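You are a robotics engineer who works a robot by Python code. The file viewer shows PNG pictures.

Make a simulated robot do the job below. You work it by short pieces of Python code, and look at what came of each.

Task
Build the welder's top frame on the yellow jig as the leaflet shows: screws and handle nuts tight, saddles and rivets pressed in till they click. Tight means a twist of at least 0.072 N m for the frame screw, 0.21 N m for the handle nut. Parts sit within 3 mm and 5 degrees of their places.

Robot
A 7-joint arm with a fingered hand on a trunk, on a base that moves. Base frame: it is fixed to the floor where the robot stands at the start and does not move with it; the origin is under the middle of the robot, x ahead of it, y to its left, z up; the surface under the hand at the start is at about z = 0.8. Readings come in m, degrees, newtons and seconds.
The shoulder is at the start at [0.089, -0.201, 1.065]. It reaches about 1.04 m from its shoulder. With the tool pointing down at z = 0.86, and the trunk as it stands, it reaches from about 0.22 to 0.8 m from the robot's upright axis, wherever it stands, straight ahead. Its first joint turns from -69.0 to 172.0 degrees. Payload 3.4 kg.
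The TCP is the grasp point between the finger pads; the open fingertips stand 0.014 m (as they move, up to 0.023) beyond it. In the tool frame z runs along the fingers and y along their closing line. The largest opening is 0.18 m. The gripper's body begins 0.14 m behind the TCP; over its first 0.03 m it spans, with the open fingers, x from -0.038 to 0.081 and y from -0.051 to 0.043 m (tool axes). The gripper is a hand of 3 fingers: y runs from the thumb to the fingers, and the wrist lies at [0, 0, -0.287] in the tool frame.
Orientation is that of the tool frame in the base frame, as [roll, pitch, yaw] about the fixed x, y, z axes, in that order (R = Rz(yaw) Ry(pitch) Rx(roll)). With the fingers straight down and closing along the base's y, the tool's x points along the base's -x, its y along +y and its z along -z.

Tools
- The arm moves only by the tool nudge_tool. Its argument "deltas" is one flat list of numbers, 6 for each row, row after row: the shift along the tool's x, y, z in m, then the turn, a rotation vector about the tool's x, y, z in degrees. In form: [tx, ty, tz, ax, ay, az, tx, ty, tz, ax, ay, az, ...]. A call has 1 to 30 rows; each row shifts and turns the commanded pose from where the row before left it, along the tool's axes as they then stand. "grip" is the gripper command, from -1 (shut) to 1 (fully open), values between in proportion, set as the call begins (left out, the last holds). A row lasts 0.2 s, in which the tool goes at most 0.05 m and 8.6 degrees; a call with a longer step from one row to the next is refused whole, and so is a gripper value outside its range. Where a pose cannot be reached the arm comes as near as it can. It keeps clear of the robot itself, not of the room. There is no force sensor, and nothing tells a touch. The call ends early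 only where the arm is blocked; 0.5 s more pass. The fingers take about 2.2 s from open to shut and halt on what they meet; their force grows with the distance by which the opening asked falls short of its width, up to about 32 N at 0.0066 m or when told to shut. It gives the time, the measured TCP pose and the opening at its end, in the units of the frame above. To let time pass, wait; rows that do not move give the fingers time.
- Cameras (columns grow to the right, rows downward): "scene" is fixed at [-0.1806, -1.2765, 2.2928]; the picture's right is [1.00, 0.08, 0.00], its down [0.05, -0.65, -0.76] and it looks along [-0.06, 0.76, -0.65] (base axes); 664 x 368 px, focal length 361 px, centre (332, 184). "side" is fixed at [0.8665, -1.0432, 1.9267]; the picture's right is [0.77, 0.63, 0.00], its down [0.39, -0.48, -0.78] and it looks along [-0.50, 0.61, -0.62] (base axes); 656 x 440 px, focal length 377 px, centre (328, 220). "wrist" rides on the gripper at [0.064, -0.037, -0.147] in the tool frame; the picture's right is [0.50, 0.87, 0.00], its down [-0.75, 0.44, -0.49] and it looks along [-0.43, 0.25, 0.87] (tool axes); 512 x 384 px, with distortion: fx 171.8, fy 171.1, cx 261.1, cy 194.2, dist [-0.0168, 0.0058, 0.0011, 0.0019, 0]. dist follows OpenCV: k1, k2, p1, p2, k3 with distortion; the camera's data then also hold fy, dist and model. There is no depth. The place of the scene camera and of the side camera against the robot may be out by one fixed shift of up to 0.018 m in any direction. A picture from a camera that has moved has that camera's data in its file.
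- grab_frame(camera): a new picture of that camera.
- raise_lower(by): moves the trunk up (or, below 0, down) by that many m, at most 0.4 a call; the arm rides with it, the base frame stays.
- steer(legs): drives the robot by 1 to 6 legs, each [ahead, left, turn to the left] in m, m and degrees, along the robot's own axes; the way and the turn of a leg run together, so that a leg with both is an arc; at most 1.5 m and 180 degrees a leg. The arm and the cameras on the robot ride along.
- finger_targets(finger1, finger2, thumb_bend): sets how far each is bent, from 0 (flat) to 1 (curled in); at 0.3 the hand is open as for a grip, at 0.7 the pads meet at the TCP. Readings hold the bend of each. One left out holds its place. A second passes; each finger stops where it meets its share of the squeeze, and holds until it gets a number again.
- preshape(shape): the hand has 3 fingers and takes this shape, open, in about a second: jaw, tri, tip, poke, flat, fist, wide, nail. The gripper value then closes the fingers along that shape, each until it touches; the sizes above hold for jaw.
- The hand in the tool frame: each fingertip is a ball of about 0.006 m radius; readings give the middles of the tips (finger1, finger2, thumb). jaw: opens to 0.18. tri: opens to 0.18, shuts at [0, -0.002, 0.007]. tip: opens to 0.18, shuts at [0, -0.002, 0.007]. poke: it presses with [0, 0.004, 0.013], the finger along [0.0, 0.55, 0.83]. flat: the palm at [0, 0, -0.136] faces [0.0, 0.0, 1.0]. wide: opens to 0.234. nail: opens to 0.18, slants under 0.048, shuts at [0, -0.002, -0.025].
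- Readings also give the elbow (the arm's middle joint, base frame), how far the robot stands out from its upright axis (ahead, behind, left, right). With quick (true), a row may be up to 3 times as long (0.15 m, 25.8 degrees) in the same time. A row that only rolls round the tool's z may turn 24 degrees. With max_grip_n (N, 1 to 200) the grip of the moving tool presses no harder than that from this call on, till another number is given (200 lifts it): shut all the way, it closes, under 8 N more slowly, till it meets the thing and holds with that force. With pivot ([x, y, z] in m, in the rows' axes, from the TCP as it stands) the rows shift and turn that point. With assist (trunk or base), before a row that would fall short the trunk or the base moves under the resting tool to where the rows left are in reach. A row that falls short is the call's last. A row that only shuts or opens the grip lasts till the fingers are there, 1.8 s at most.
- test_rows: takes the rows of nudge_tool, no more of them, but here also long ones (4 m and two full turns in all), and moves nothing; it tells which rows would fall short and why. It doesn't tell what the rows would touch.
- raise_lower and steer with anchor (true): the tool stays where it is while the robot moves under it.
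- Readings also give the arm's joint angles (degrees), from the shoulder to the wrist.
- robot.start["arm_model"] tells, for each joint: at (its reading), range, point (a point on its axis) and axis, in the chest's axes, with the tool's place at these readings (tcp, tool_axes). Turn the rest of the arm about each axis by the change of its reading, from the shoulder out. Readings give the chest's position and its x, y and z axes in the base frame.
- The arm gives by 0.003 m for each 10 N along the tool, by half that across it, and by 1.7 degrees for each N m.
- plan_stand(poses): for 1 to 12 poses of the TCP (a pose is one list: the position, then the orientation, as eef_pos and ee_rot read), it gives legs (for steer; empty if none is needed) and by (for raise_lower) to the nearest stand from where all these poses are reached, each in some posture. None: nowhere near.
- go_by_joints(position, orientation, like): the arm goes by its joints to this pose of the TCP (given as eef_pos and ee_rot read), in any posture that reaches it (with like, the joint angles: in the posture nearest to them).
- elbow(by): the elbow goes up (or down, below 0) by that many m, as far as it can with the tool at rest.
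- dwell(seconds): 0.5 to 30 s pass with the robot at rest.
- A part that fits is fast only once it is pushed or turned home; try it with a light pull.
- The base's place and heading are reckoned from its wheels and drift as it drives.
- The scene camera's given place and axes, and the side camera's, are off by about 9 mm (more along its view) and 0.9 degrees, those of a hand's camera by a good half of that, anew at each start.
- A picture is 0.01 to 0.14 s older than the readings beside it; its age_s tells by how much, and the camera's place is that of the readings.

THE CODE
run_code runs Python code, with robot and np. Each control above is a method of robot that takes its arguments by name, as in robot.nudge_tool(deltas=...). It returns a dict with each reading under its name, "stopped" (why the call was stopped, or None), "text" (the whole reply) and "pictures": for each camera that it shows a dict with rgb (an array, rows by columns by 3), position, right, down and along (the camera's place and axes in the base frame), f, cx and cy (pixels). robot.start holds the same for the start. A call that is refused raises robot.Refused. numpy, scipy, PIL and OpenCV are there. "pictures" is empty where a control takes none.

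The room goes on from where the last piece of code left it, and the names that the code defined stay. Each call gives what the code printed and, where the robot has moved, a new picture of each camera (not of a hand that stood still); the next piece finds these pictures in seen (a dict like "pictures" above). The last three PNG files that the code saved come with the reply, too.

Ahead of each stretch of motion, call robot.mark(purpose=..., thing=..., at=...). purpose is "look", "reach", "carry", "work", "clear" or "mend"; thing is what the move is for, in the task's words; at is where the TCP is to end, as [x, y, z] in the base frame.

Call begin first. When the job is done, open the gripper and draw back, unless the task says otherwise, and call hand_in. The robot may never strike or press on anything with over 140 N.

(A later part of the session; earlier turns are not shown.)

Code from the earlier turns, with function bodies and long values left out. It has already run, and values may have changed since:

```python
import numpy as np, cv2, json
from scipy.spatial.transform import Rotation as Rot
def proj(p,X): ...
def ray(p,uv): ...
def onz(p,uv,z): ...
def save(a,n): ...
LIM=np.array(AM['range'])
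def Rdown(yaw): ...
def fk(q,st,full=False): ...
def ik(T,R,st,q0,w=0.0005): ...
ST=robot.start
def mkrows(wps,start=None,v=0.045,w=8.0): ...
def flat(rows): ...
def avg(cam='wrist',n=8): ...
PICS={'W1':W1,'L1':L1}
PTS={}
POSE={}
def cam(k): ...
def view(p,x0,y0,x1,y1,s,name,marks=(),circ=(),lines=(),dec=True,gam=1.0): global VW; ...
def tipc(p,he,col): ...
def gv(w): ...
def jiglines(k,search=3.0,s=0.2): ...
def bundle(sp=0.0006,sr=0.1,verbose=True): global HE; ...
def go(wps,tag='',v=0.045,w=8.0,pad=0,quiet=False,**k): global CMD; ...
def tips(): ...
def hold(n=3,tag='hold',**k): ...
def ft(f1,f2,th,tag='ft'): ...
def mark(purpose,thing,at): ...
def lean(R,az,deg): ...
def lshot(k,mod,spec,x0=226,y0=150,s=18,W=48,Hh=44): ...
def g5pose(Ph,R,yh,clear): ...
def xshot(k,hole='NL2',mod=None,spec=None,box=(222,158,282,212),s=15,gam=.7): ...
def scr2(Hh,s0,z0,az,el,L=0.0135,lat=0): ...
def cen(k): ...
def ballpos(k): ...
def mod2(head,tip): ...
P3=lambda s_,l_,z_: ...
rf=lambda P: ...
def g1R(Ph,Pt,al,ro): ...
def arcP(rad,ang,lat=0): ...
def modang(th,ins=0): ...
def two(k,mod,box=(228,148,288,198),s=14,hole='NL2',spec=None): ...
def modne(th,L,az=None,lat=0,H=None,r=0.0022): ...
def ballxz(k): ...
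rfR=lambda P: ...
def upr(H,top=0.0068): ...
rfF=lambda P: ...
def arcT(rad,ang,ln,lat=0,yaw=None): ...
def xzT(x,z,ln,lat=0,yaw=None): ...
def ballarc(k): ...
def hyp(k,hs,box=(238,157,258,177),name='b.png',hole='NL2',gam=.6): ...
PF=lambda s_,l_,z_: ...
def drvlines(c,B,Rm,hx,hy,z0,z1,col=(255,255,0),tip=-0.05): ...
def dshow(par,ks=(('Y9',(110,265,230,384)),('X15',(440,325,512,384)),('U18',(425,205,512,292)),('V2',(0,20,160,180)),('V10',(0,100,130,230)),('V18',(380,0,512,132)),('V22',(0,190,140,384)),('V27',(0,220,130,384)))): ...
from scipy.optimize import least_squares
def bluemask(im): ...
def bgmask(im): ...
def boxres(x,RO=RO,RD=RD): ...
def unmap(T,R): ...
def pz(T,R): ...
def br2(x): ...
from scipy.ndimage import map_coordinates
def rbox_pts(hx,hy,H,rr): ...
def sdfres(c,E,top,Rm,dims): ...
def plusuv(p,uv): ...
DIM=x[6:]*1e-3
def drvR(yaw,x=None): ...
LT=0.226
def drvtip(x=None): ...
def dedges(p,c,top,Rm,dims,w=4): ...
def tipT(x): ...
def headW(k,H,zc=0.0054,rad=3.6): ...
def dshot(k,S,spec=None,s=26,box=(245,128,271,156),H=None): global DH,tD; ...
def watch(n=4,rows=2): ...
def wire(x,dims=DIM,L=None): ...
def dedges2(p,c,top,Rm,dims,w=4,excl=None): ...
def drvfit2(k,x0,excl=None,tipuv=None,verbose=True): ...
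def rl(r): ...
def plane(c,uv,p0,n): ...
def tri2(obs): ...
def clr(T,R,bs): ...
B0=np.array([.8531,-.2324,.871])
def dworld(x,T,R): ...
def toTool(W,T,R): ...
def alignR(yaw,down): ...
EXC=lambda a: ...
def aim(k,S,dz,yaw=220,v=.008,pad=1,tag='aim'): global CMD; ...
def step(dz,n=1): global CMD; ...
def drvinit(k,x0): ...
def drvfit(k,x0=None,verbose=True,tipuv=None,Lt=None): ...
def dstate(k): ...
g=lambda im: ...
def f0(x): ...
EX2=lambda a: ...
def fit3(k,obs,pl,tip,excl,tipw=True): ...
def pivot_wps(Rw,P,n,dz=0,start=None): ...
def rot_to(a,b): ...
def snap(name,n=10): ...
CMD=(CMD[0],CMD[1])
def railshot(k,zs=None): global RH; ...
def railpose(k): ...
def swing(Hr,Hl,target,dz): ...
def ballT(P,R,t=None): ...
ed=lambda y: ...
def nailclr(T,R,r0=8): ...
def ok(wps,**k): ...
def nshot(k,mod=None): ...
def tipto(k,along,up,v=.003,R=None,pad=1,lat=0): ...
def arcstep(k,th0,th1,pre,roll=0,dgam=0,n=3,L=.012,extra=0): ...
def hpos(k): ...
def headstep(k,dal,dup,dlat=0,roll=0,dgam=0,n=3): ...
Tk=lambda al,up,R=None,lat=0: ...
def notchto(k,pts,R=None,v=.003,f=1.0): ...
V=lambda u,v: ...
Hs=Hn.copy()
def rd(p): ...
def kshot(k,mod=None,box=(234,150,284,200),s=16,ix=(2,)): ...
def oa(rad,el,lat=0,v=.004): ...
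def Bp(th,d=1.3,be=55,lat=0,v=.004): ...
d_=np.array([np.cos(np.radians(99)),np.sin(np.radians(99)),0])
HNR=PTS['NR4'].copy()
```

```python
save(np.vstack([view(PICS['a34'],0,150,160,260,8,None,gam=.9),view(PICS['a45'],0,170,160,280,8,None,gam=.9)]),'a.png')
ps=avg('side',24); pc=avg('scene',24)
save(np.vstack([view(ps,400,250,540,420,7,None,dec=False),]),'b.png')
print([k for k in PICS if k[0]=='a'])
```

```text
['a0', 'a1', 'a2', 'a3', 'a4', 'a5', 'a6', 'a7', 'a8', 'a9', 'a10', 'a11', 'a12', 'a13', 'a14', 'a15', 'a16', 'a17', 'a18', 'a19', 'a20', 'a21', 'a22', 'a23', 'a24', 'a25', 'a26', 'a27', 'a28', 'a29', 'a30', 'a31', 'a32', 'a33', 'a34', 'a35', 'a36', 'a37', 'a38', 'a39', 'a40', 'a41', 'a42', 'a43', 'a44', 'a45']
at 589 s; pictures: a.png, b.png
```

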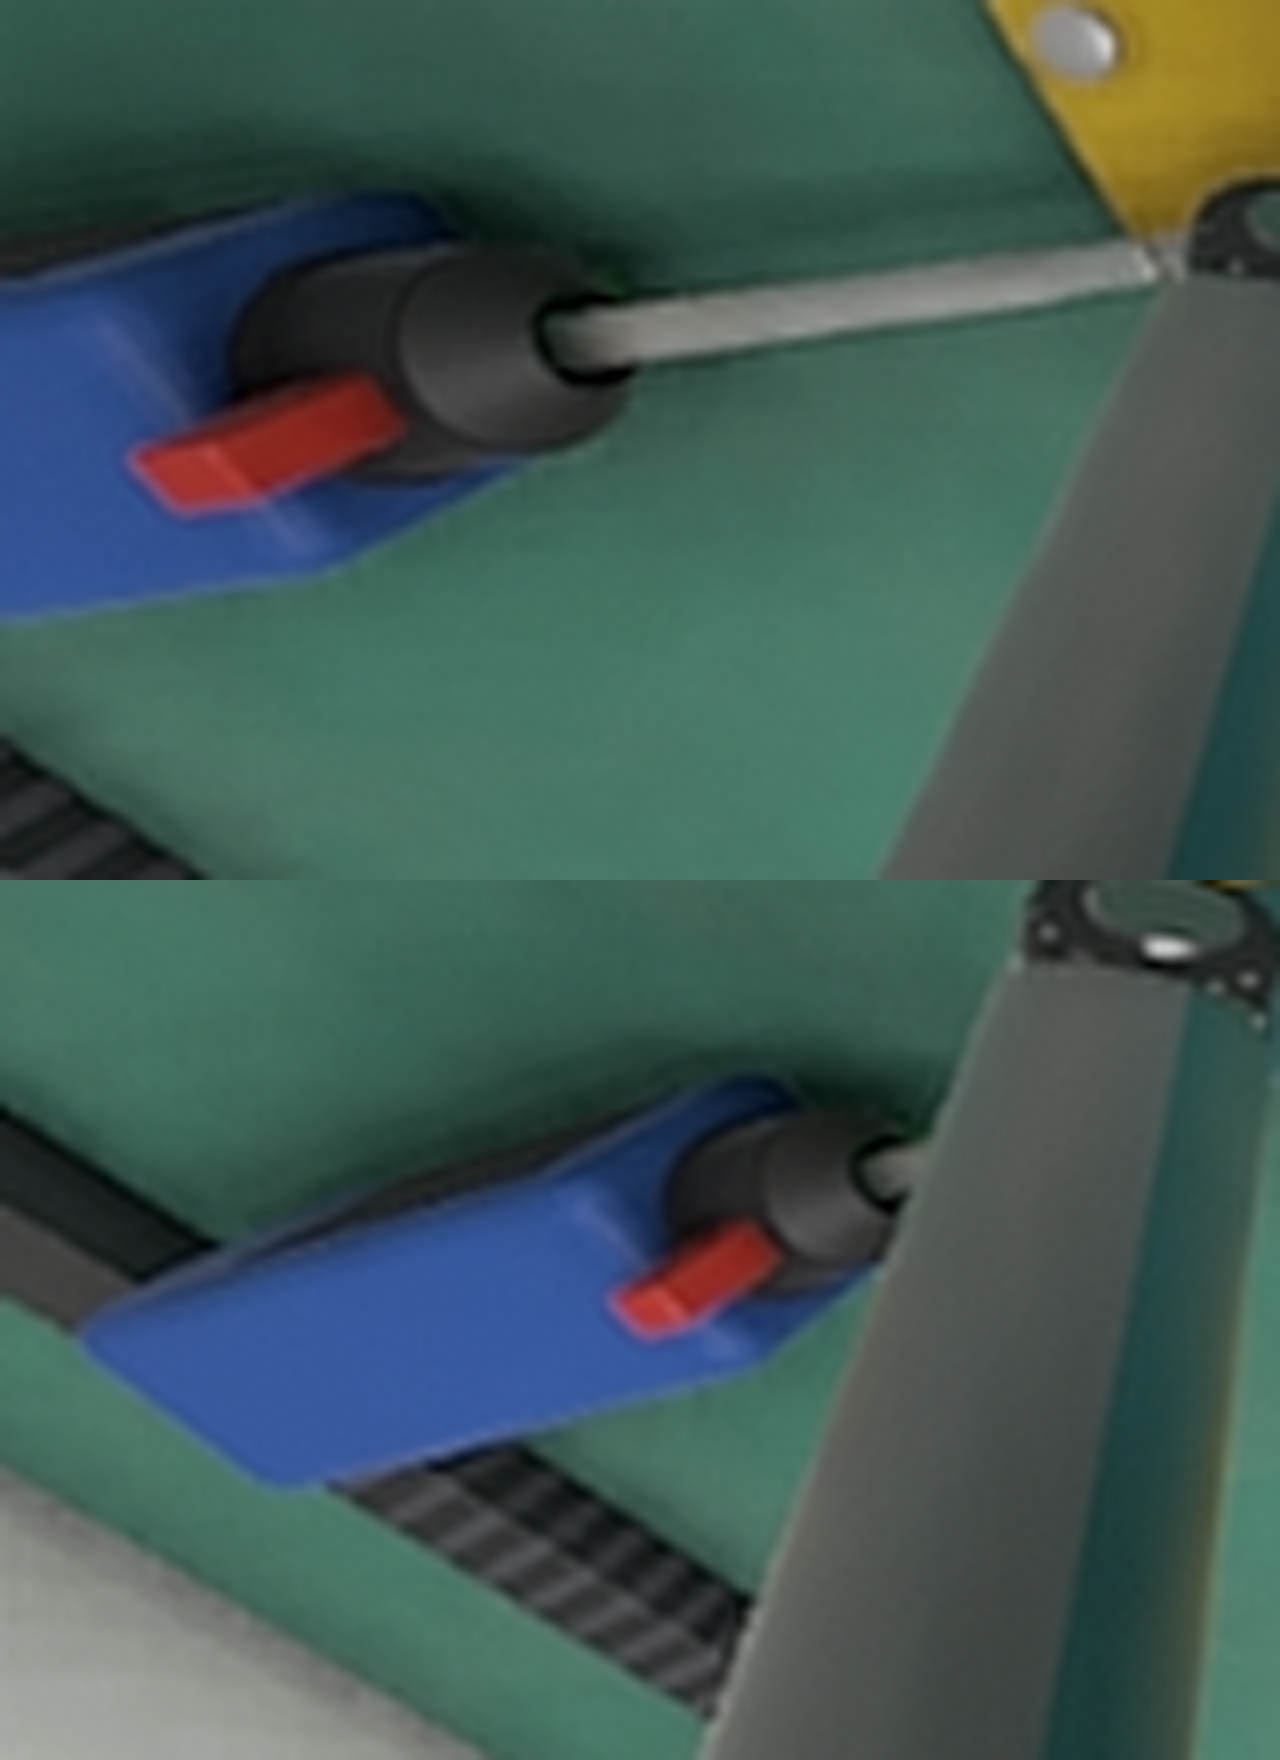

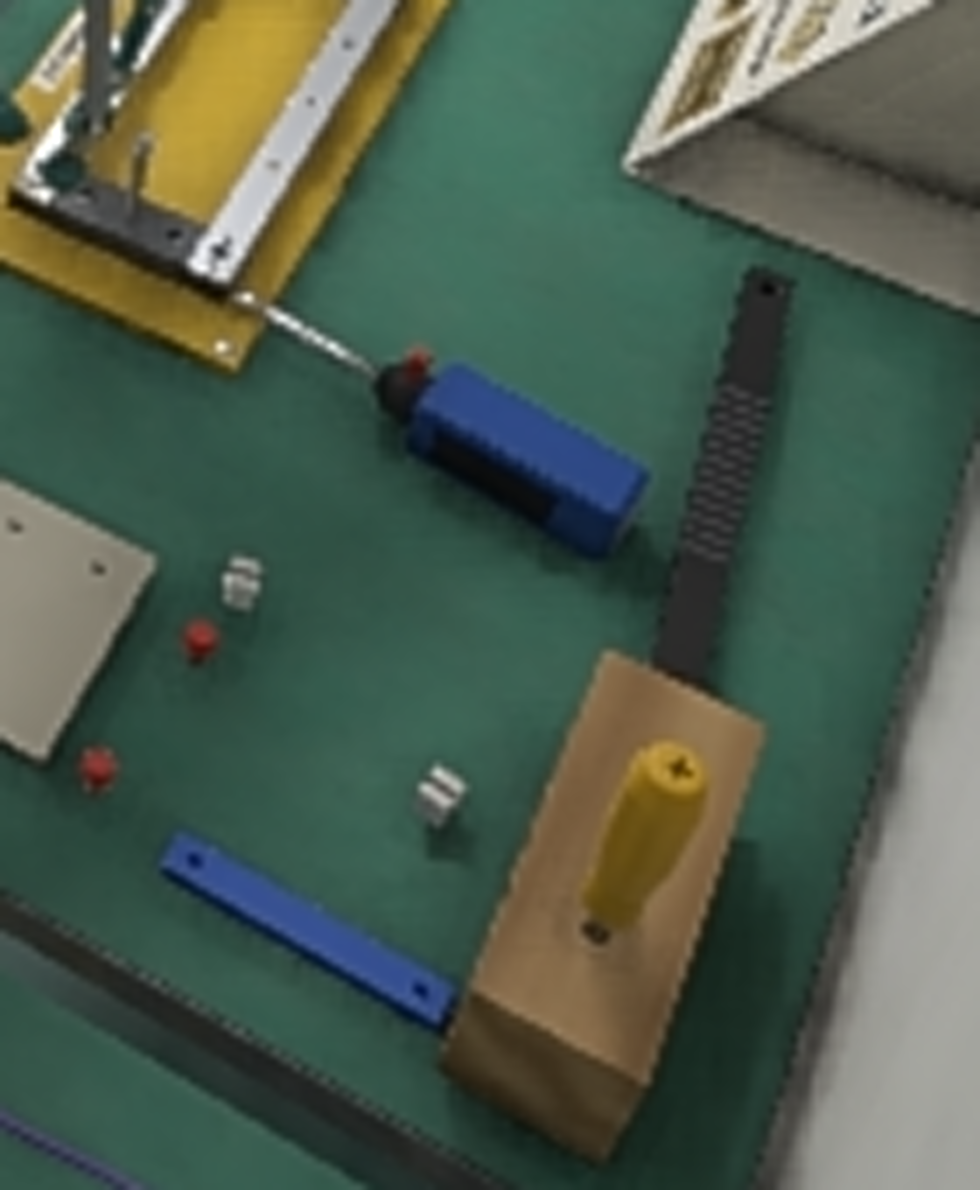

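```python
def lieW(x,y,yaw,z=821.3):
    a=np.radians(yaw); ez=np.array([np.cos(a),np.sin(a),0]); ex=np.array([0,0,-1.]); Rm=np.c_[ex,np.cross(ez,ex),ez]
    return np.r_[x,y,z,Rot.from_matrix(Rm).as_euler('xyz',degrees=True)]
W0=lieW(793,-80,-5)
ims=[]
for k,box in (('a45',(0,160,180,280)),('a42',(0,160,180,280)),('a39',(0,120,180,240)),('a34',(0,140,180,260))):
    c=cam(k); ims.append(view(PICS[k],*box,5,None,gam=.9,lines=[(proj(c,P),(255,255,0)) for P in wire(W0)]))
save(np.vstack([np.hstack(ims[:2]),np.hstack(ims[2:])]),'a.png')
```

```text
solution.py:74: UserWarning: Gimbal lock detected. Setting third angle to zero since it is not possible to uniquely determine all angles.
at 589 s; pictures: a.png
```

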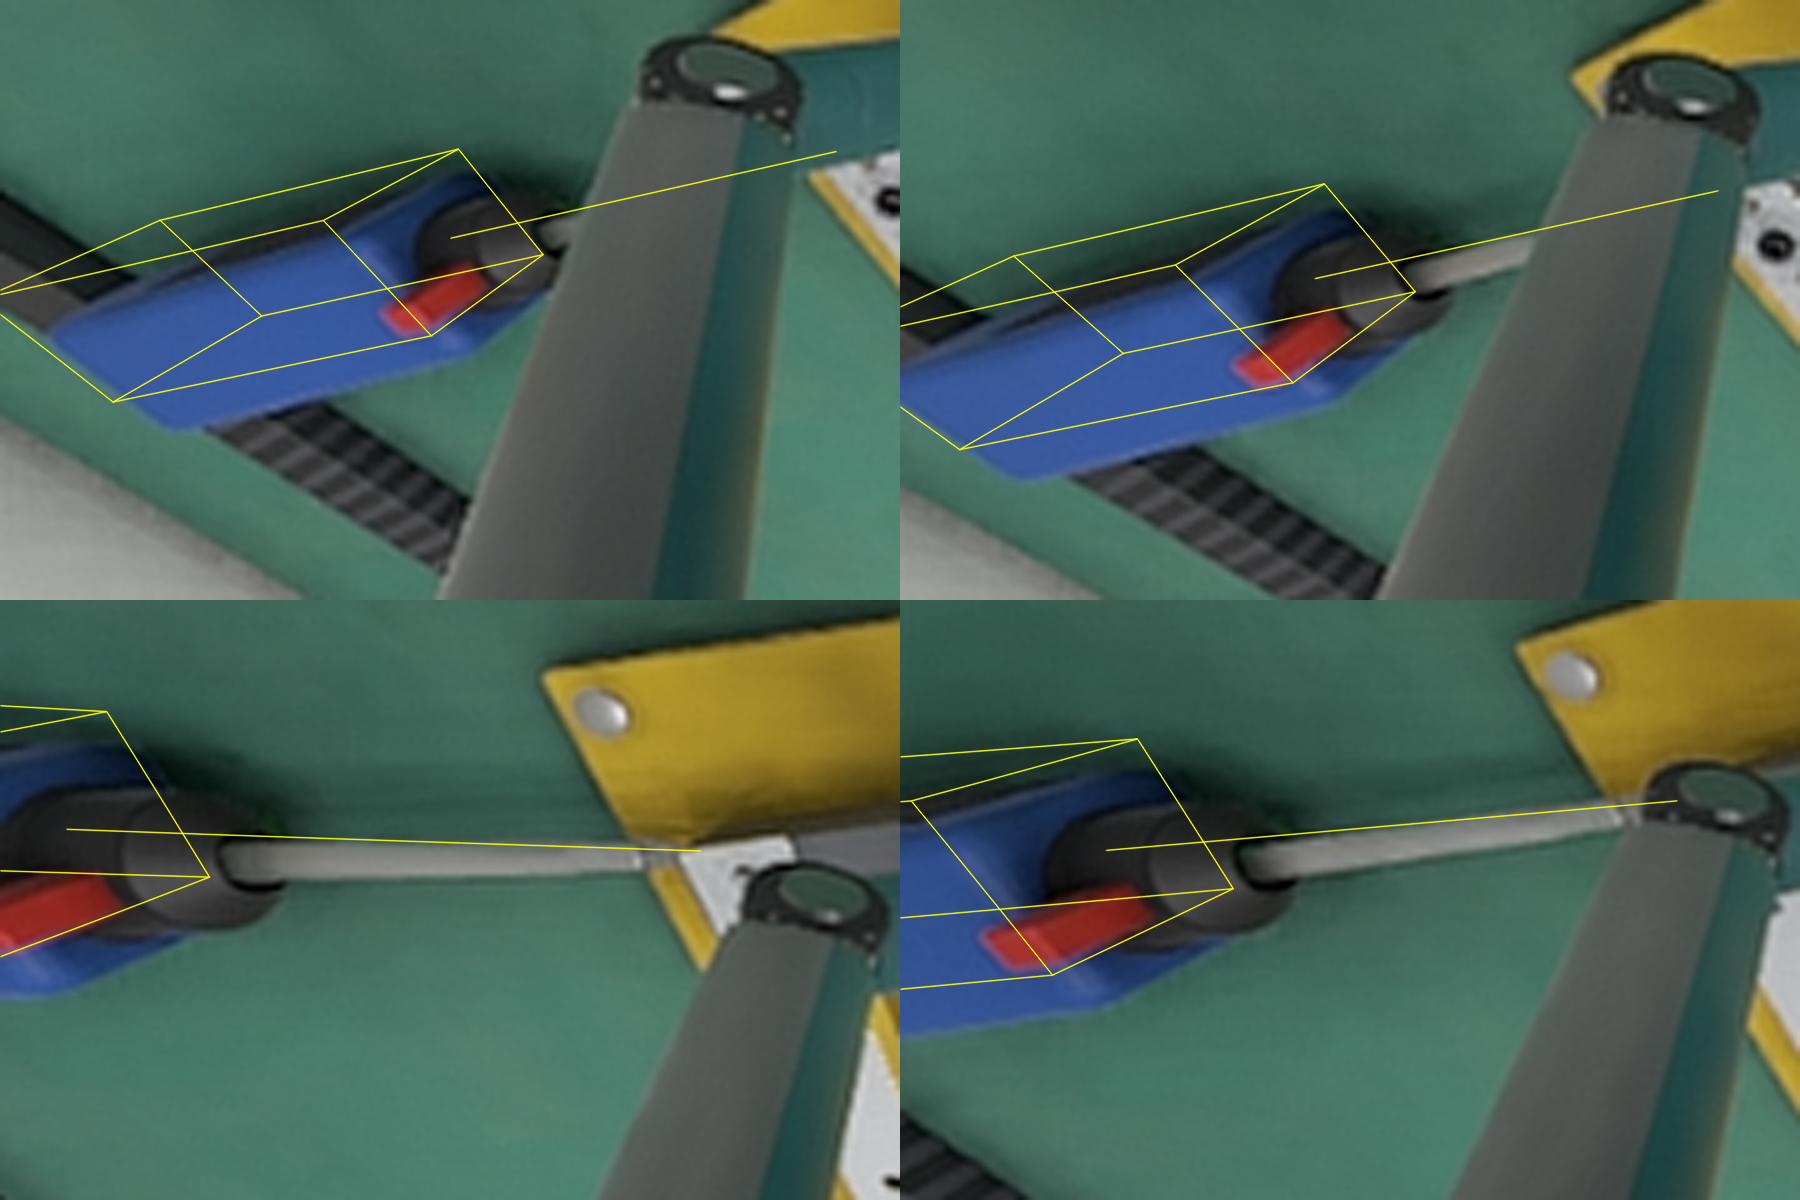

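```python
def wire2(top,Rm):
    hx,hy,H,rr=DIM; e=rr*0.3; out=[]
    sq=np.array([[hx-e,hy-e],[-hx+e,hy-e],[-hx+e,-hy+e],[hx-e,-hy+e],[hx-e,hy-e]])
    for z in (-e,-H+e):
        P=np.vstack([np.linspace(np.r_[sq[i],z],np.r_[sq[i+1],z],6) for i in range(4)]); out.append(top+P@Rm.T)
    for i in range(4): out.append(top+np.linspace(np.r_[sq[i],-e],np.r_[sq[i],-H+e],6)@Rm.T)
    out.append(top+np.linspace([0,0,-H],[0,0,-LT],6)@Rm.T); return out
def lie(x):
    a=np.radians(x[2]); ez=np.array([np.cos(a),np.sin(a),0]); ex=np.array([0,0,-1.]); return np.array([x[0],x[1],821.3 if len(x)<4 else x[3]])*1e-3,np.c_[ex,np.cross(ez,ex),ez]
def liefit(ks,x,excl=None):
    x=np.array(x,float)
    for w_ in (4,3,2):
        E={}
        for k in ks:
            c=cam(k); e=dedges2(PICS[k],c,*lie(x),DIM,w=w_,excl=lambda a:a[0]<8 or a[0]>504 or a[1]<8 or a[1]>376 or (excl is not None and excl(a))); 
            if len(e): E[k]=(c,(np.array([ray(c,u) for u in e]),))
        f=least_squares(lambda x:np.concatenate([sdfres(c,e,*lie(x),DIM) for c,e in E.values()]),x,loss='soft_l1',f_scale=.5,diff_step=None,x_scale=1); x=f.x
    print(np.round(x,1),len(f.fun),np.round(np.percentile(np.abs(f.fun),[50,90]),2)); return x
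XL=liefit(['a45','a44','a42','a41'],[785,-66,-1.5])
ims=[]
for k,box in (('a45',(0,160,180,280)),('a42',(0,160,180,280)),('a39',(0,120,180,240)),('a34',(0,140,180,260))):
    c=cam(k); ims.append(view(PICS[k],*box,5,None,gam=.9,lines=[(proj(c,P),(255,255,0)) for P in wire2(*lie(XL))]))
save(np.vstack([np.hstack(ims[:2]),np.hstack(ims[2:])]),'a.png')
```

```text
[ 769.6 -112.9  -30.3] 103 [0.6  1.63]
at 589 s; pictures: a.png
```

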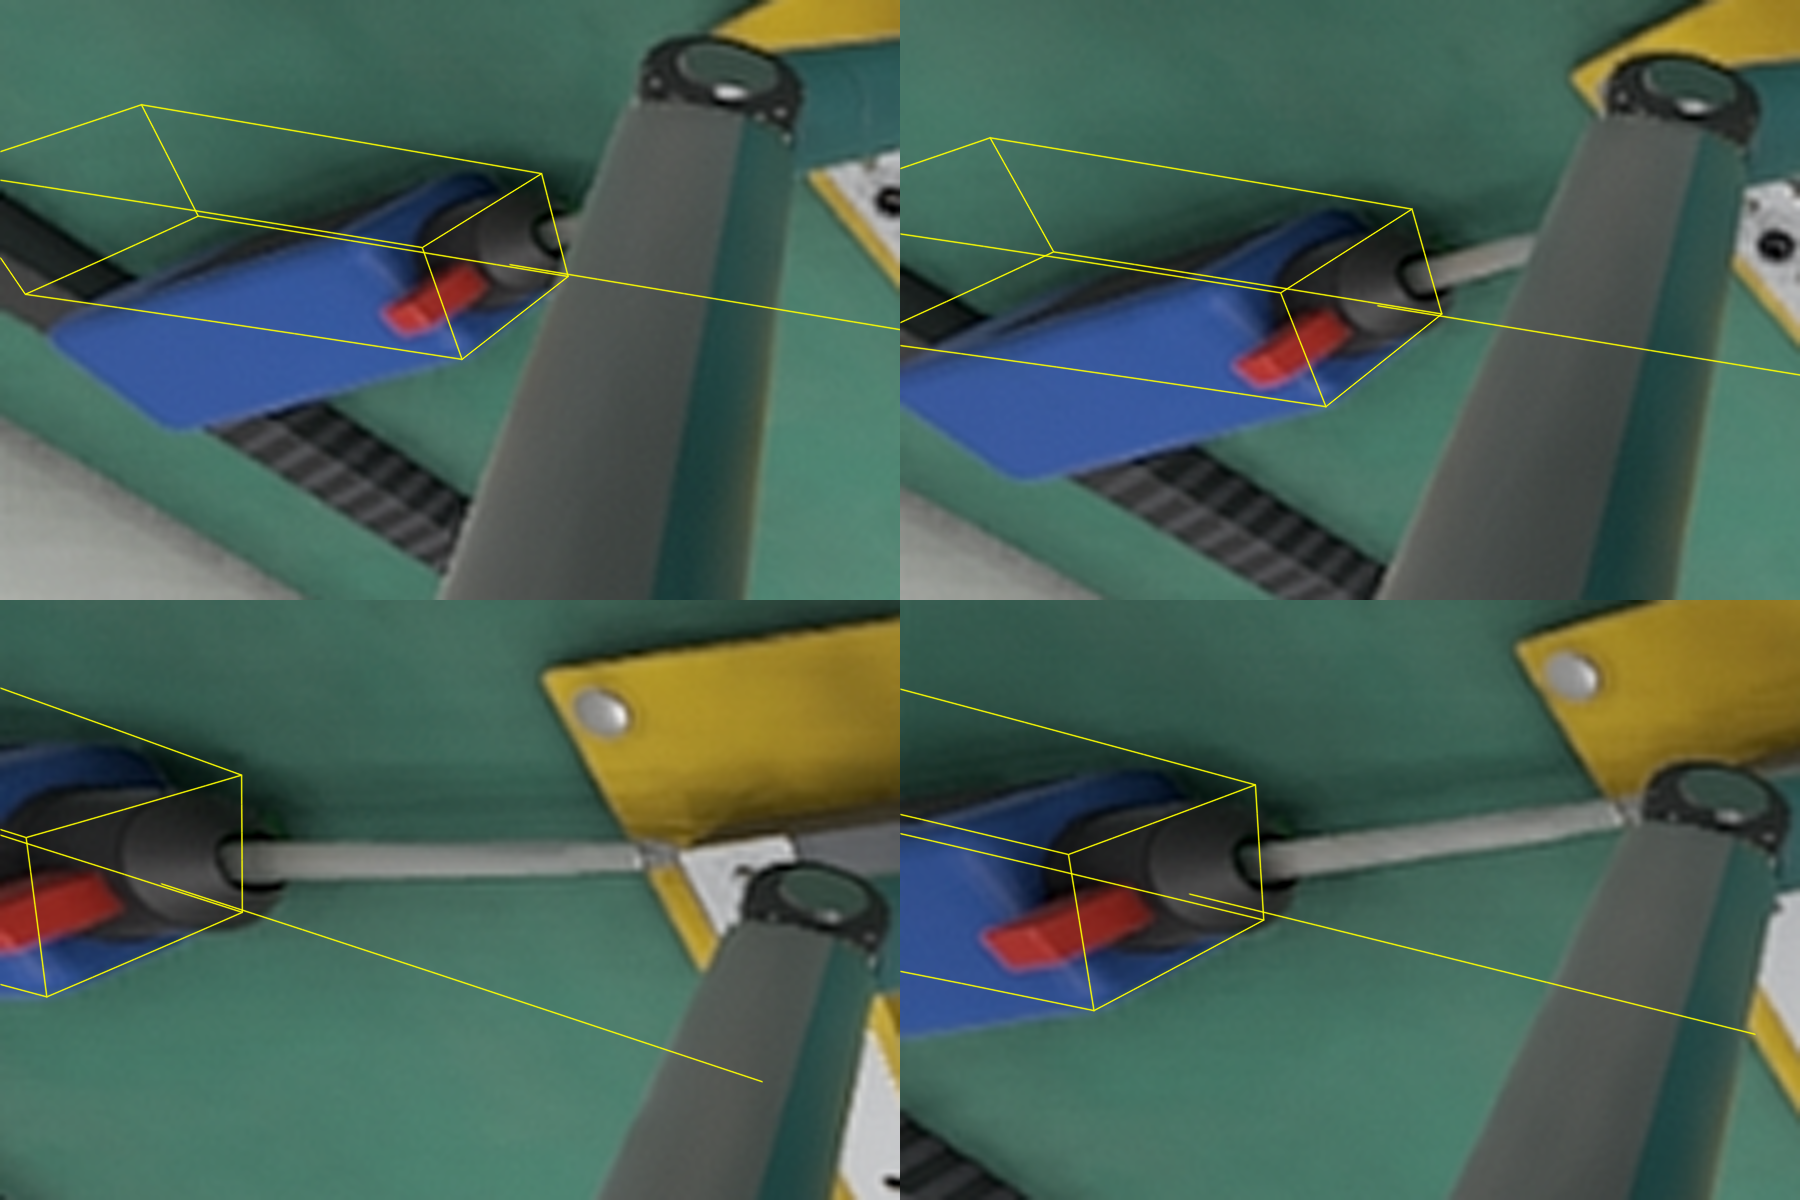

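```python
def U(u,v,x0,y0,s): return np.array([x0+(u+.5)/s-.5,y0+(v+.5)/s-.5])
for uv in ((48,335),(172,435),(465,355),(350,228)): print(np.round(onz(cam('a45'),U(*uv,0,160,5),.840)*1e3,1))
for uv in ((240,260),(630,260),(675,255)): print(np.round(onz(cam('a39'),U(*uv,0,120,5),.8213)*1e3,1))
for uv in ((1265-900,262),(1615-900,215)): print(np.round(onz(cam('a34'),U(*uv,0,140,5),.8213)*1e3,1))
save(np.vstack([np.hstack([view(PICS[k],0,0,512,384,1.5,None) for k in ks]) for ks in (('a8','a10'),('a12','a14'))]),'a.png')
```

```text
[786.  -84.2 840. ]
[789.8 -46.3 840. ]
[685.3 -43.8 840. ]
[681.1 -85.3 840. ]
[658.5 -62.6 821.3]
[582.9 -58.9 821.3]
[573.4 -59.5 821.3]
[656.8 -62.3 821.3]
[581.8 -59.4 821.3]
at 589 s; pictures: a.png
```

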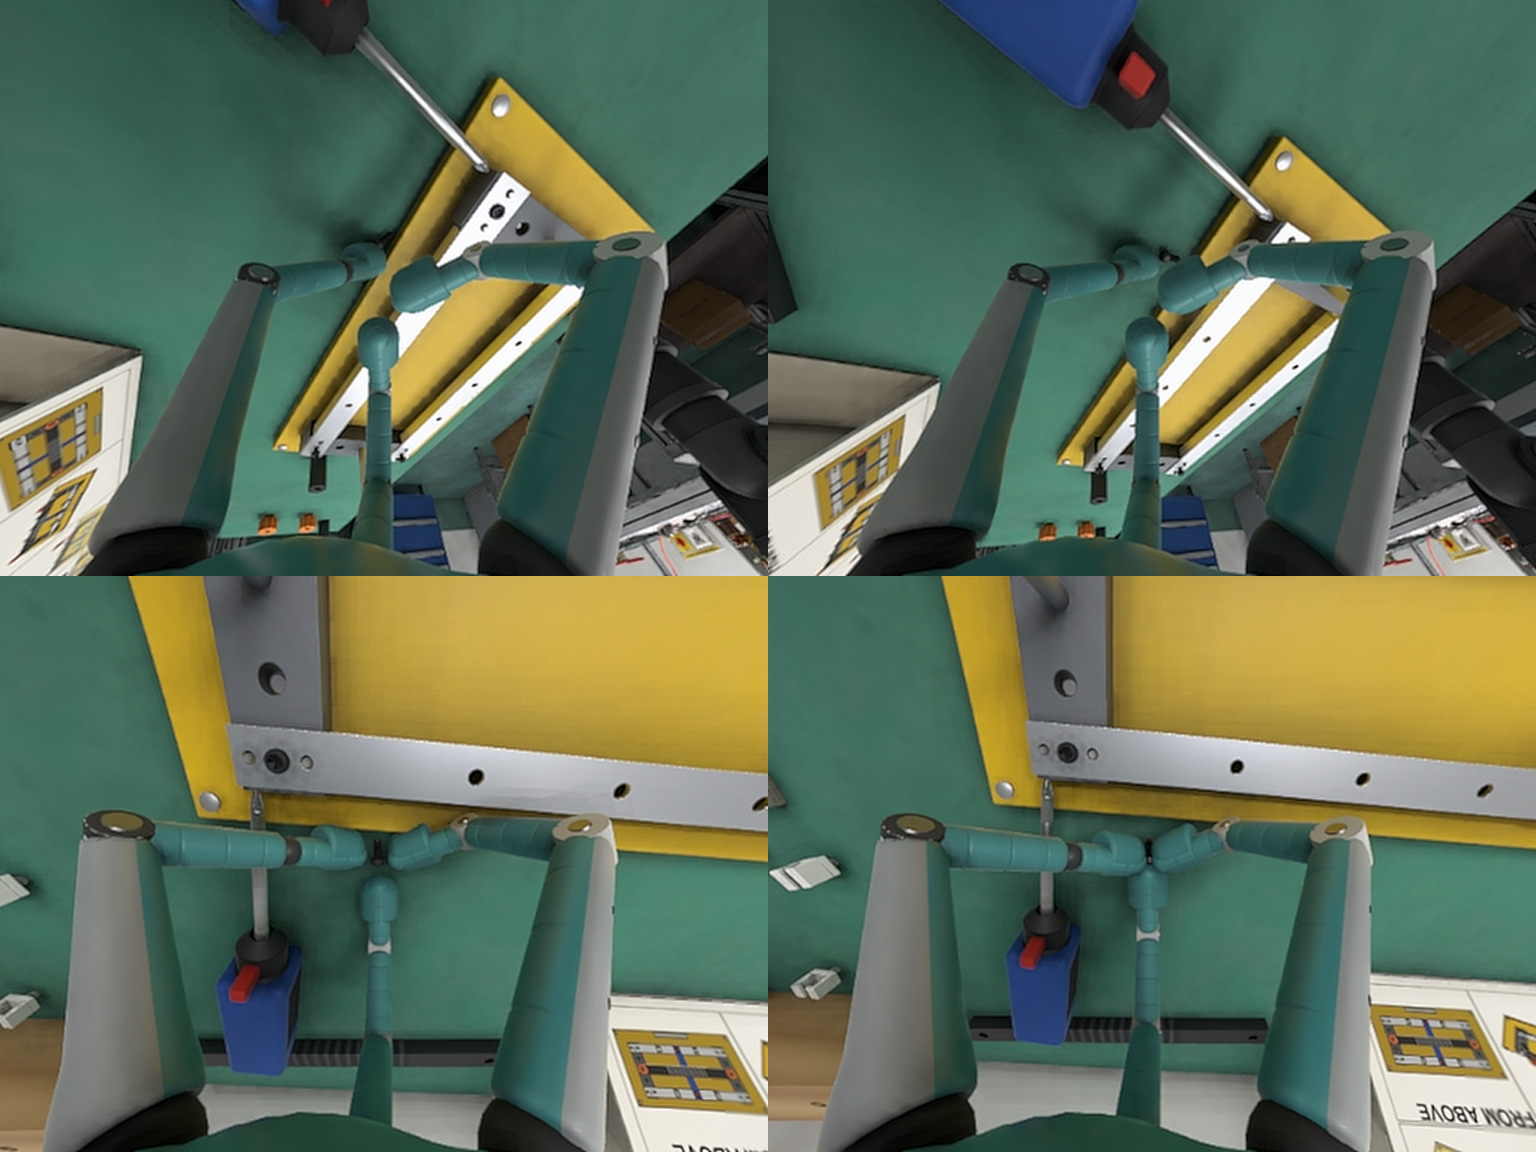

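```python
XL=np.array([790,-67.3,-2.0]); topL,RL=lie(XL)
def Rh(az):
    z=np.array([np.cos(np.radians(az)),np.sin(np.radians(az)),0]); x=np.array([0,0,1.]); return np.c_[x,np.cross(z,x),z]
Rg=Rdown(358); Pc=topL-RL[:,2]*0.056; Tg=Pc+Rg[:,1]*0.008+[0,0,0.0083]; print(Tg*1e3)
tS=np.array([-(LT-0.056),-0.008,0.0083])
pre=[(np.r_[CMD[0][:2],.915],Rdown(235)),(np.r_[.59,-.065,.935],Rdown(300)),(Tg+[0,0,.07],Rg),(Tg,Rg),(Tg+[0.003,0,.1],Rg)]
def test(wps,n=400):
    rows,_=mkrows([w[:2] for w in wps],v=1,w=180); r=robot.test_rows(deltas=flat(rows)); print(r['text'][:n]); return r
S_={'FL':PTS['FL2']+[0,0,.0068],'NL':PTS['NL2']+[0,0,.0068],'NR':HNR+[0,0,.0068]}
for az in (60,75,90,105):
    mid=[(np.array([.70,-.03,1.06]),Rh(az*.5))]
    seq=[]
    for n in ('FL','NL','NR'):
        Tn=S_[n]-Rh(az)@tS; seq+=[(Tn+[0,0,.07],Rh(az)),(Tn-[0,0,.015],Rh(az)),(Tn+[0,0,.07],Rh(az))]
    print(az); r=test(pre+mid+seq)
print(r.keys())
```

```text
[733.75491771 -73.3407548  829.6       ]
60
would fall short: row 10, 12, 13, 14 (row 10: joint 4 at its end (1 is at the shoulder); short by 0.029 m and 0.0 degrees; another posture of the arm reaches the last pose; with assist the robot looks for a place from which the rows are in reach)
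fingertips at the last pose, as now bent (base frame): [[0.464, -0.071, 1.093], [0.464, -0.071, 1.063], [0.441, -0.058, 1.078]]
75
every row is in reach
fingertips at the last pose, as now bent (base frame): [[0.466, -0.067, 1.093], [0.466, -0.067, 1.063], [0.44, -0.06, 1.078]]
90
every row is in reach
fingertips at the last pose, as now bent (base frame): [[0.467, -0.063, 1.093], [0.467, -0.063, 1.063], [0.44, -0.063, 1.078]]
105
every row is in reach
fingertips at the last pose, as now bent (base frame): [[0.467, -0.059, 1.093], [0.467, -0.059, 1.063], [0.441, -0.066, 1.078]]
dict_keys(['stopped', 'text', 'every row is in reach', 'fingertips at the last pose, as now bent (base frame)', 'pictures'])
at 589 s; pictures: scene, wrist, side
```

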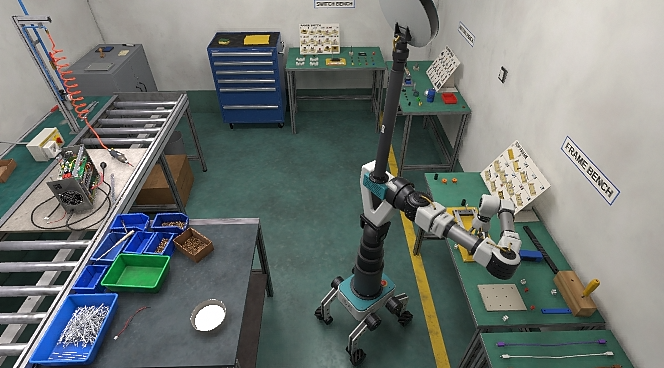

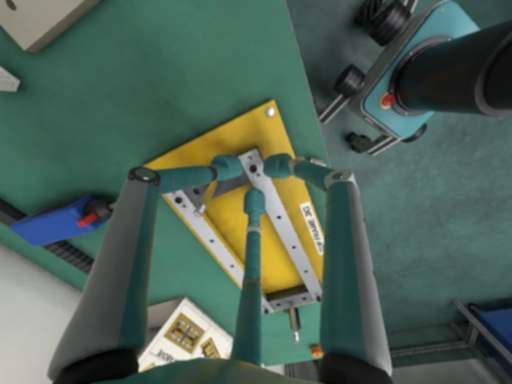

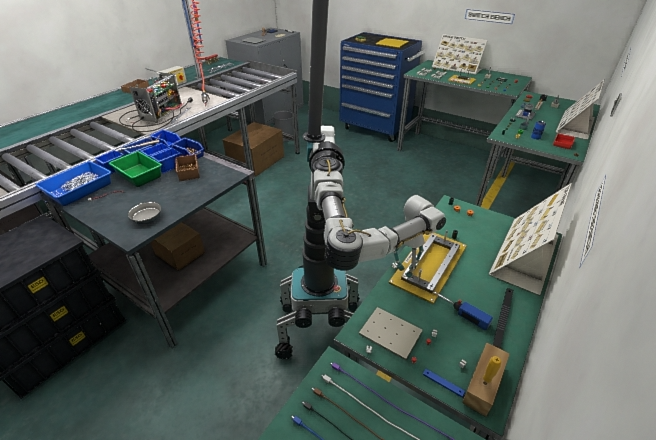

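```python
def simq(wps,st=None):
    st=st or ST; q=np.array(st['joint angles'],float); start=CMD
    for w_ in wps:
        rows,_=mkrows([w_[:2]],start=start,v=.03,w=6); T,R=start; em=0; zm=9
        for r_ in rows:
            T=T+R@r_[:3]; R=R@Rot.from_rotvec(np.radians(r_[3:])).as_matrix(); q,e=ik(T,R,st,q); em=max(em,e)
            pts=fk(q,st,True)[2]; zm=min(zm,pts[3][2])
        start=(np.array(w_[0]),w_[1]); print(np.round(w_[0]*1e3).astype(int),np.round(q).astype(int),'e %.4f'%em,'elbow',np.round(pts[3],2),'min z %.2f'%zm,'wrist',np.round(pts[5],2))
print(LIM.T, ST['elbow'] if 'elbow' in ST else '')
az=95; seq=[]
for n in ('FL','NL','NR'):
    Tn=S_[n]-Rh(az)@tS; seq+=[(Tn,Rh(az)),(Tn+[0,0,.06],Rh(az))]
Th=B0+[0,0,-.07]-Rh(15)@tS
seq+=[(np.array([.68,-.15,1.08]),Rh(60)),(Th+[0,0,.1],Rh(15)),(Th,Rh(15))]
simq(pre+[(np.array([.70,-.03,1.06]),Rh(az*.5))]+seq); r=test(pre+[(np.array([.70,-.03,1.06]),Rh(az*.5))]+seq)
```

```text
[[ -66.  -23. -147.    2. -164. -115. -172.]
 [ 170.  147.  147.  144.  164.  115.  172.]] [0.3975, -0.4081, 1.1917]
[450 -56 915] [ 98  90 -93 124 -89  91 111] e 0.0000 elbow [ 0.4  -0.41  1.19] min z 1.19 wrist [ 0.45 -0.06  1.2 ]
[590 -65 935] [ 99  84 -92  98 -89  93  26] e 0.0000 elbow [ 0.42 -0.38  1.2 ] min z 1.20 wrist [ 0.59 -0.06  1.22]
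[734 -73 900] [ 95  72 -93  65 -89  88 -53] e 0.0000 elbow [ 0.46 -0.31  1.2 ] min z 1.20 wrist [ 0.73 -0.07  1.19]
[734 -73 830] [ 89  71 -95  64 -87  80 -53] e 0.0000 elbow [ 0.47 -0.3   1.18] min z 1.18 wrist [ 0.73 -0.07  1.12]
[737 -73 930] [ 98  71 -92  64 -89  92 -53] e 0.0000 elbow [ 0.47 -0.3   1.2 ] min z 1.18 wrist [ 0.74 -0.07  1.22]
[ 700  -30 1060] [ 108  113 -115  112 -129  -10  -61] e 0.0000 elbow [ 0.27 -0.5   1.15] min z 1.15 wrist [ 0.51 -0.24  1.06]
[ 536  218 1007] [  93   80 -109  103 -154  -34  -36] e 0.0000 elbow [ 0.44 -0.36  1.18] min z 1.16 wrist [ 0.56 -0.07  1.01]
[ 536  218 1067] [ 102   83 -109  109 -163  -29  -22] e 0.0000 elbow [ 0.42 -0.38  1.19] min z 1.19 wrist [ 0.56 -0.07  1.07]
[ 431  206 1007] [  91   86 -111  120 -143  -26  -53] e 0.0000 elbow [ 0.41 -0.39  1.18] min z 1.18 wrist [ 0.46 -0.08  1.01]
[ 431  206 1067] [  97   91 -105  127 -158  -19  -31] e 0.0000 elbow [ 0.39 -0.41  1.19] min z 1.18 wrist [ 0.46 -0.08  1.07]
[ 460  -66 1007] [  71  116  -99  111 -164  -64  -35] e 0.0000 elbow [ 0.26 -0.5   1.24] min z 1.19 wrist [ 0.48 -0.35  1.01]
[ 460  -66 1067] [  69  122  -89  115 -164  -63  -27] e 0.0000 elbow [ 0.23 -0.51  1.27] min z 1.26 wrist [ 0.48 -0.35  1.07]
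[ 680 -150 1080] [  75  119  -90  100 -152  -42  -28] e 0.0000 elbow [ 0.24 -0.51  1.25] min z 1.25 wrist [ 0.54 -0.4   1.08]
[ 847 -242 1071] [ 137  122 -120  100 -150   14  -51] e 0.0000 elbow [ 0.25 -0.48  1.06] min z 1.06 wrist [ 0.57 -0.32  1.07]
[ 847 -242  971] [ 148  129 -134   94 -159    6  -52] e 0.0000 elbow [ 0.24 -0.45  1.  ] min z 1.00 wrist [ 0.57 -0.32  0.97]
every row is in reach
fingertips at the last pose, as now bent (base frame): [[0.855, -0.254, 0.989], [0.855, -0.254, 0.959], [0.849, -0.228, 0.974]]
at 589 s; pictures: scene, wrist, side
```

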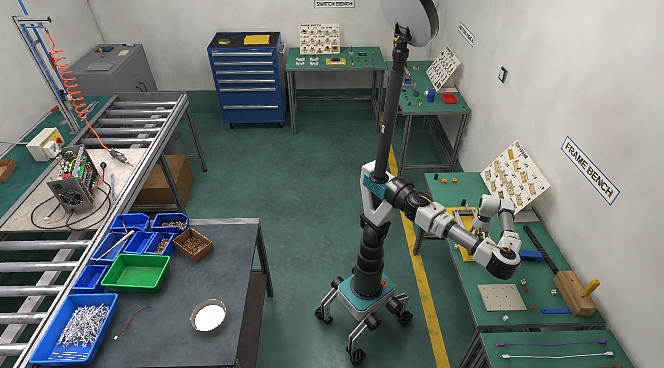

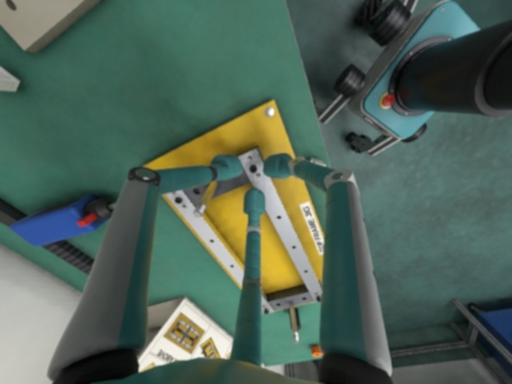

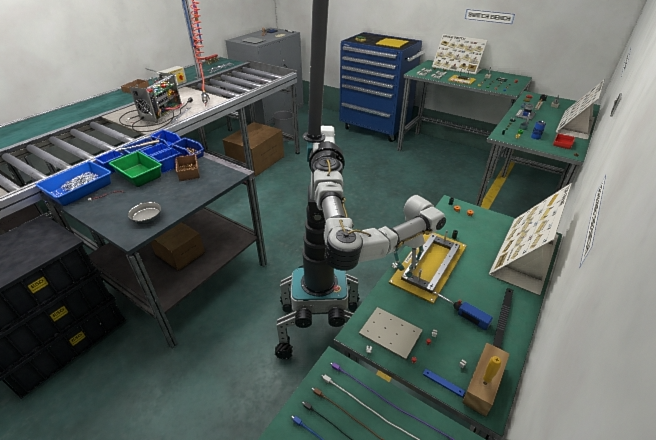

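```python
mark('reach','cordless driver',Tg)
wp=[(np.r_[.458,-.056,.925],Rdown(236)),(np.r_[.60,-.066,.94],Rdown(300)),(Tg+[-.01,0,.075],Rdown(350)),(Tg+[0,0,.048],Rg,.03)]
assert ok(wp)
go(wp,'b0',grip=gv(0.088),max_grip_n=20,pad=0)
snap('b0',16); print(tips(),ST['bend']); print(jiglines('b0')); bundle(verbose=False)
c=cam('b0'); view(PICS['b0'],100,60,420,330,4,'a.png',lines=[(proj(c,P),(255,255,0)) for P in wire2(*lie(XL))])
```

```text
t 592.8 pos [734.9 -69.7 879.6] w 0.0874 q [ 94  73 -94  67 -89  86 -51] err [1.1 3.7 2. ] [-0.09 -0.26 -0.08]
[[42.6, 24.6, 7.1], [-44.1, 24.9, 6.9], [-0.4, -49.8, 6.8]] [0.51, 0.5, 0.5]
JcLf-JcRf:45 JcRf-JcRn:65
at 593 s; pictures: scene, wrist, side, a.png
```

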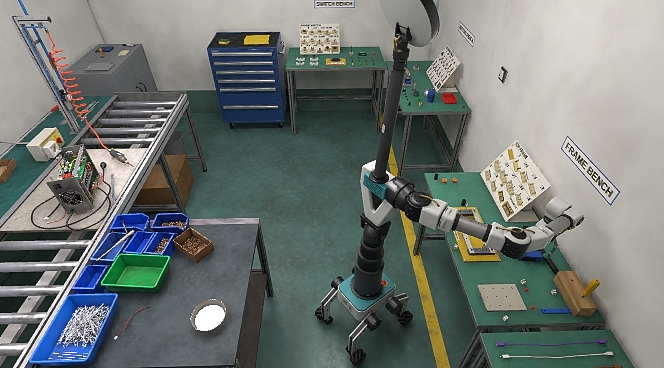

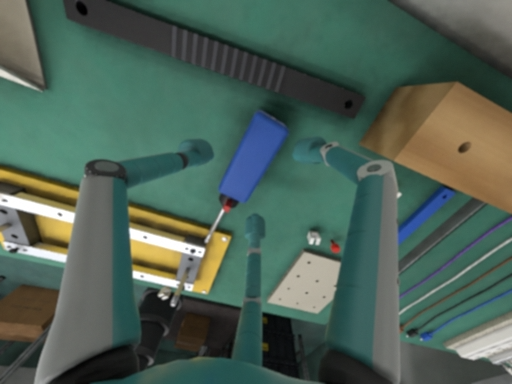

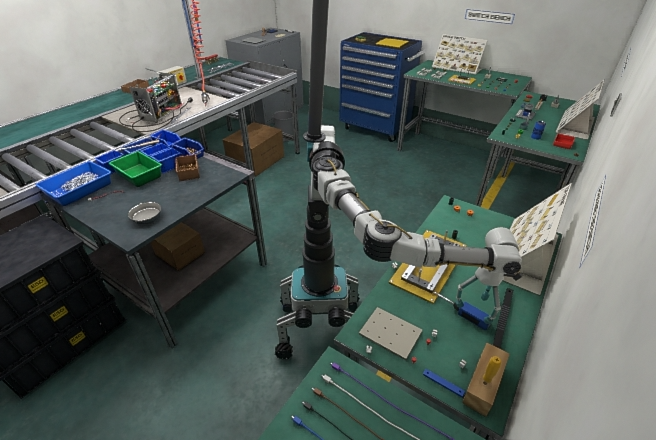

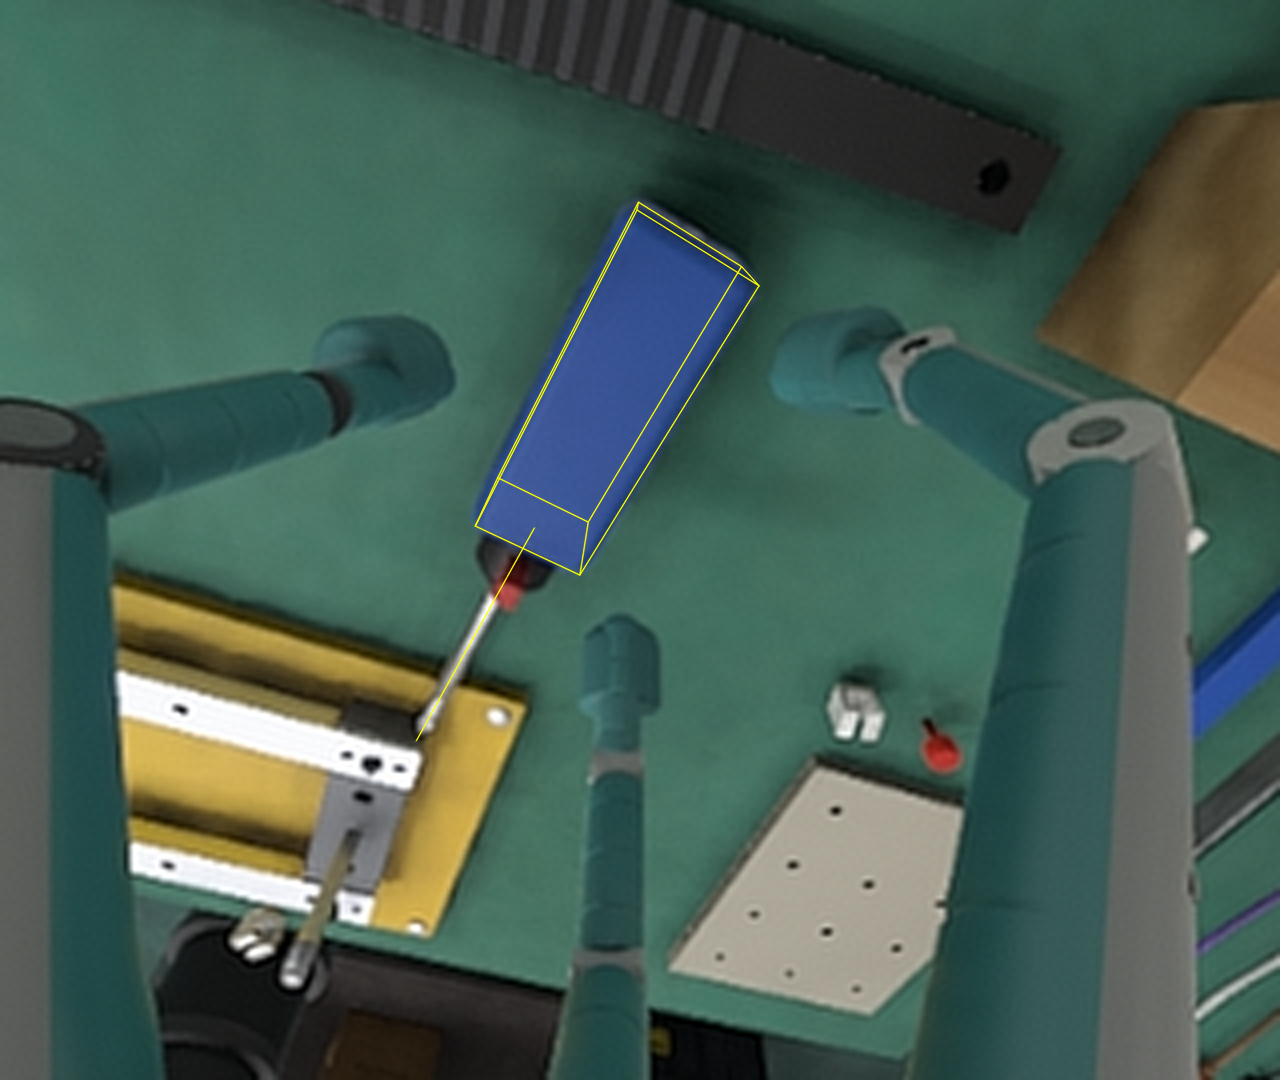

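```python
def bedges(p,c,top,Rm,w=4,excl=None):
    im=p['f32']; uv=proj(c,top+rbox_pts(*DIM)@Rm.T).astype(np.float32)
    h=cv2.convexHull(uv)[:,0]; h=np.vstack([h,h[:1]]); s=np.r_[0,np.cumsum(np.linalg.norm(np.diff(h,axis=0),axis=1))]; ss=np.arange(0,s[-1],1.5)
    P=np.c_[np.interp(ss,s,h[:,0]),np.interp(ss,s,h[:,1])]; t=np.roll(P,-1,0)-np.roll(P,1,0); n=np.c_[t[:,1],-t[:,0]]; n/=np.linalg.norm(n,axis=1,keepdims=True); n*=np.sign(((P-P.mean(0))*n).sum(1))[:,None]
    out=[]; o=np.arange(-w-2,w+2.01,.25)
    for a,b in zip(P,n):
        if excl is not None and excl(a): continue
        q=a+o[:,None]*b; col=np.stack([map_coordinates(im[...,i],[q[:,1],q[:,0]],order=1) for i in range(3)],1); ci,co=col[:3].mean(0),col[-3:].mean(0)
        if not(ci[2]>ci[0]*1.5 and ci[2]>ci[1]*1.3 and ci[2]>60): continue
        if co[2]>co[1]*1.15 or co.max()<55: continue
        d=co-ci; f=(col-ci)@d/(d@d)
        if np.linalg.norm(d)<40 or np.ptp(f[-5:])>.2 or np.ptp(f[:5])>.25: continue
        i=np.argmax(f>.5); out.append(a+b*(o[i-1]+.25*(.5-f[i-1])/(f[i]-f[i-1])))
    return np.array(out)
c=cam('b0'); x=np.r_[XL]
for w_ in (4,2.5):
    E=bedges(PICS['b0'],c,*lie(x),w=w_); D_=(np.array([ray(c,u) for u in E]),)
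    f=least_squares(lambda x:sdfres(c,D_,*lie(x),DIM),x,loss='soft_l1',f_scale=.5); x=f.x
print(np.round(x,1),len(E),np.round(np.percentile(f.fun,[10,50,90]),2)); XL=x
view(PICS['b0'],190,95,310,255,7,'a.png',marks=[(e,(255,0,0)) for e in E],lines=[(proj(c,P),(255,255,0)) for P in wire2(*lie(XL))])
print(np.round((POSE['b0'][0]-CMD[0])*1e3,1),np.round(np.degrees(Rot.from_matrix(POSE['b0'][1]@CMD[1].T).as_rotvec()),2))
```

```text
[789.5 -65.5  -1.2] 131 [-0.52 -0.29 -0.09]
[0.8 2.4 2.9] [-0.2  -0.23 -0.2 ]
at 593 s; pictures: a.png
```

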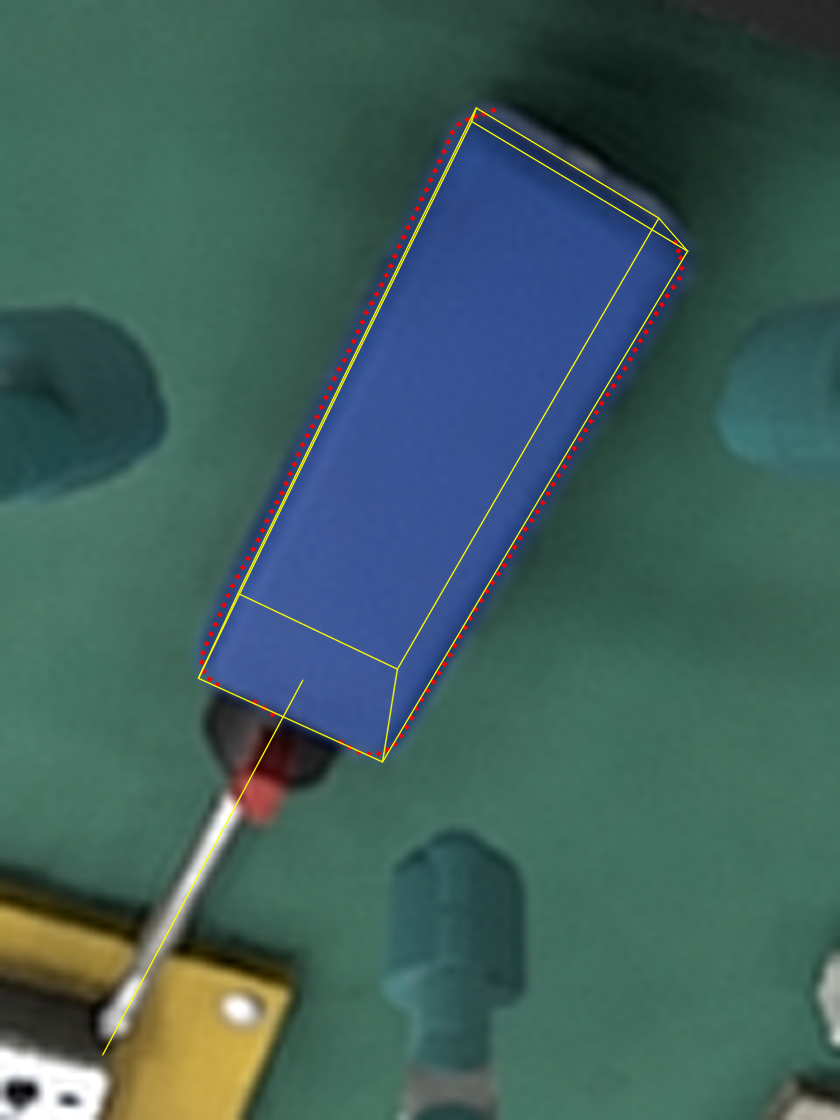

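```python
topL,RL=lie(XL); Rg=Rdown(360+XL[2]); Pc=topL-RL[:,2]*0.056; Tg=Pc+Rg[:,1]*0.006+[0,0,0.0065]
T,R=POSE['b0']; off=T-CMD[0]; dR=CMD[1]@R.T
go([(Tg-off+[0,0,.02],dR@Rg,.025),(Tg-off,dR@Rg,.012)],'b1',max_grip_n=18)
ft(0.62,0.62,0.70); hold(5); print(ST['bend'])
snap('b1',12); jiglines('b1'); bundle(verbose=False); c=cam('b1')
view(PICS['b1'],130,60,400,300,4,'a.png',lines=[(proj(c,P),(255,255,0)) for P in wire2(*lie(XL))],circ=tipc(PICS['b1'],None,(255,0,255)))
```

```text
t 594.2 pos [733.2 -70.4 827.8] w 0.0874 q [  92   72 -100   67  -86   79  -52] err [0.6 2.3 2.9] [-0.28 -0.39 -0.15]
t 595.5 None w 0.0408 bend [0.59, 0.59, 0.61] tips [[26.6, 14.4, 7.2], [-26.3, 15.9, 9.0], [-0.2, -34.0, 10.5]] err [0.4 0.6 2.2]
t 596.6 w 0.0408 tips [[26.6, 14.4, 7.2], [-26.3, 15.9, 9.0], [-0.4, -35.3, 9.7]] err [0.3 0.3 2.2]
[0.59, 0.59, 0.61]
at 597 s; pictures: scene, wrist, side, a.png
```

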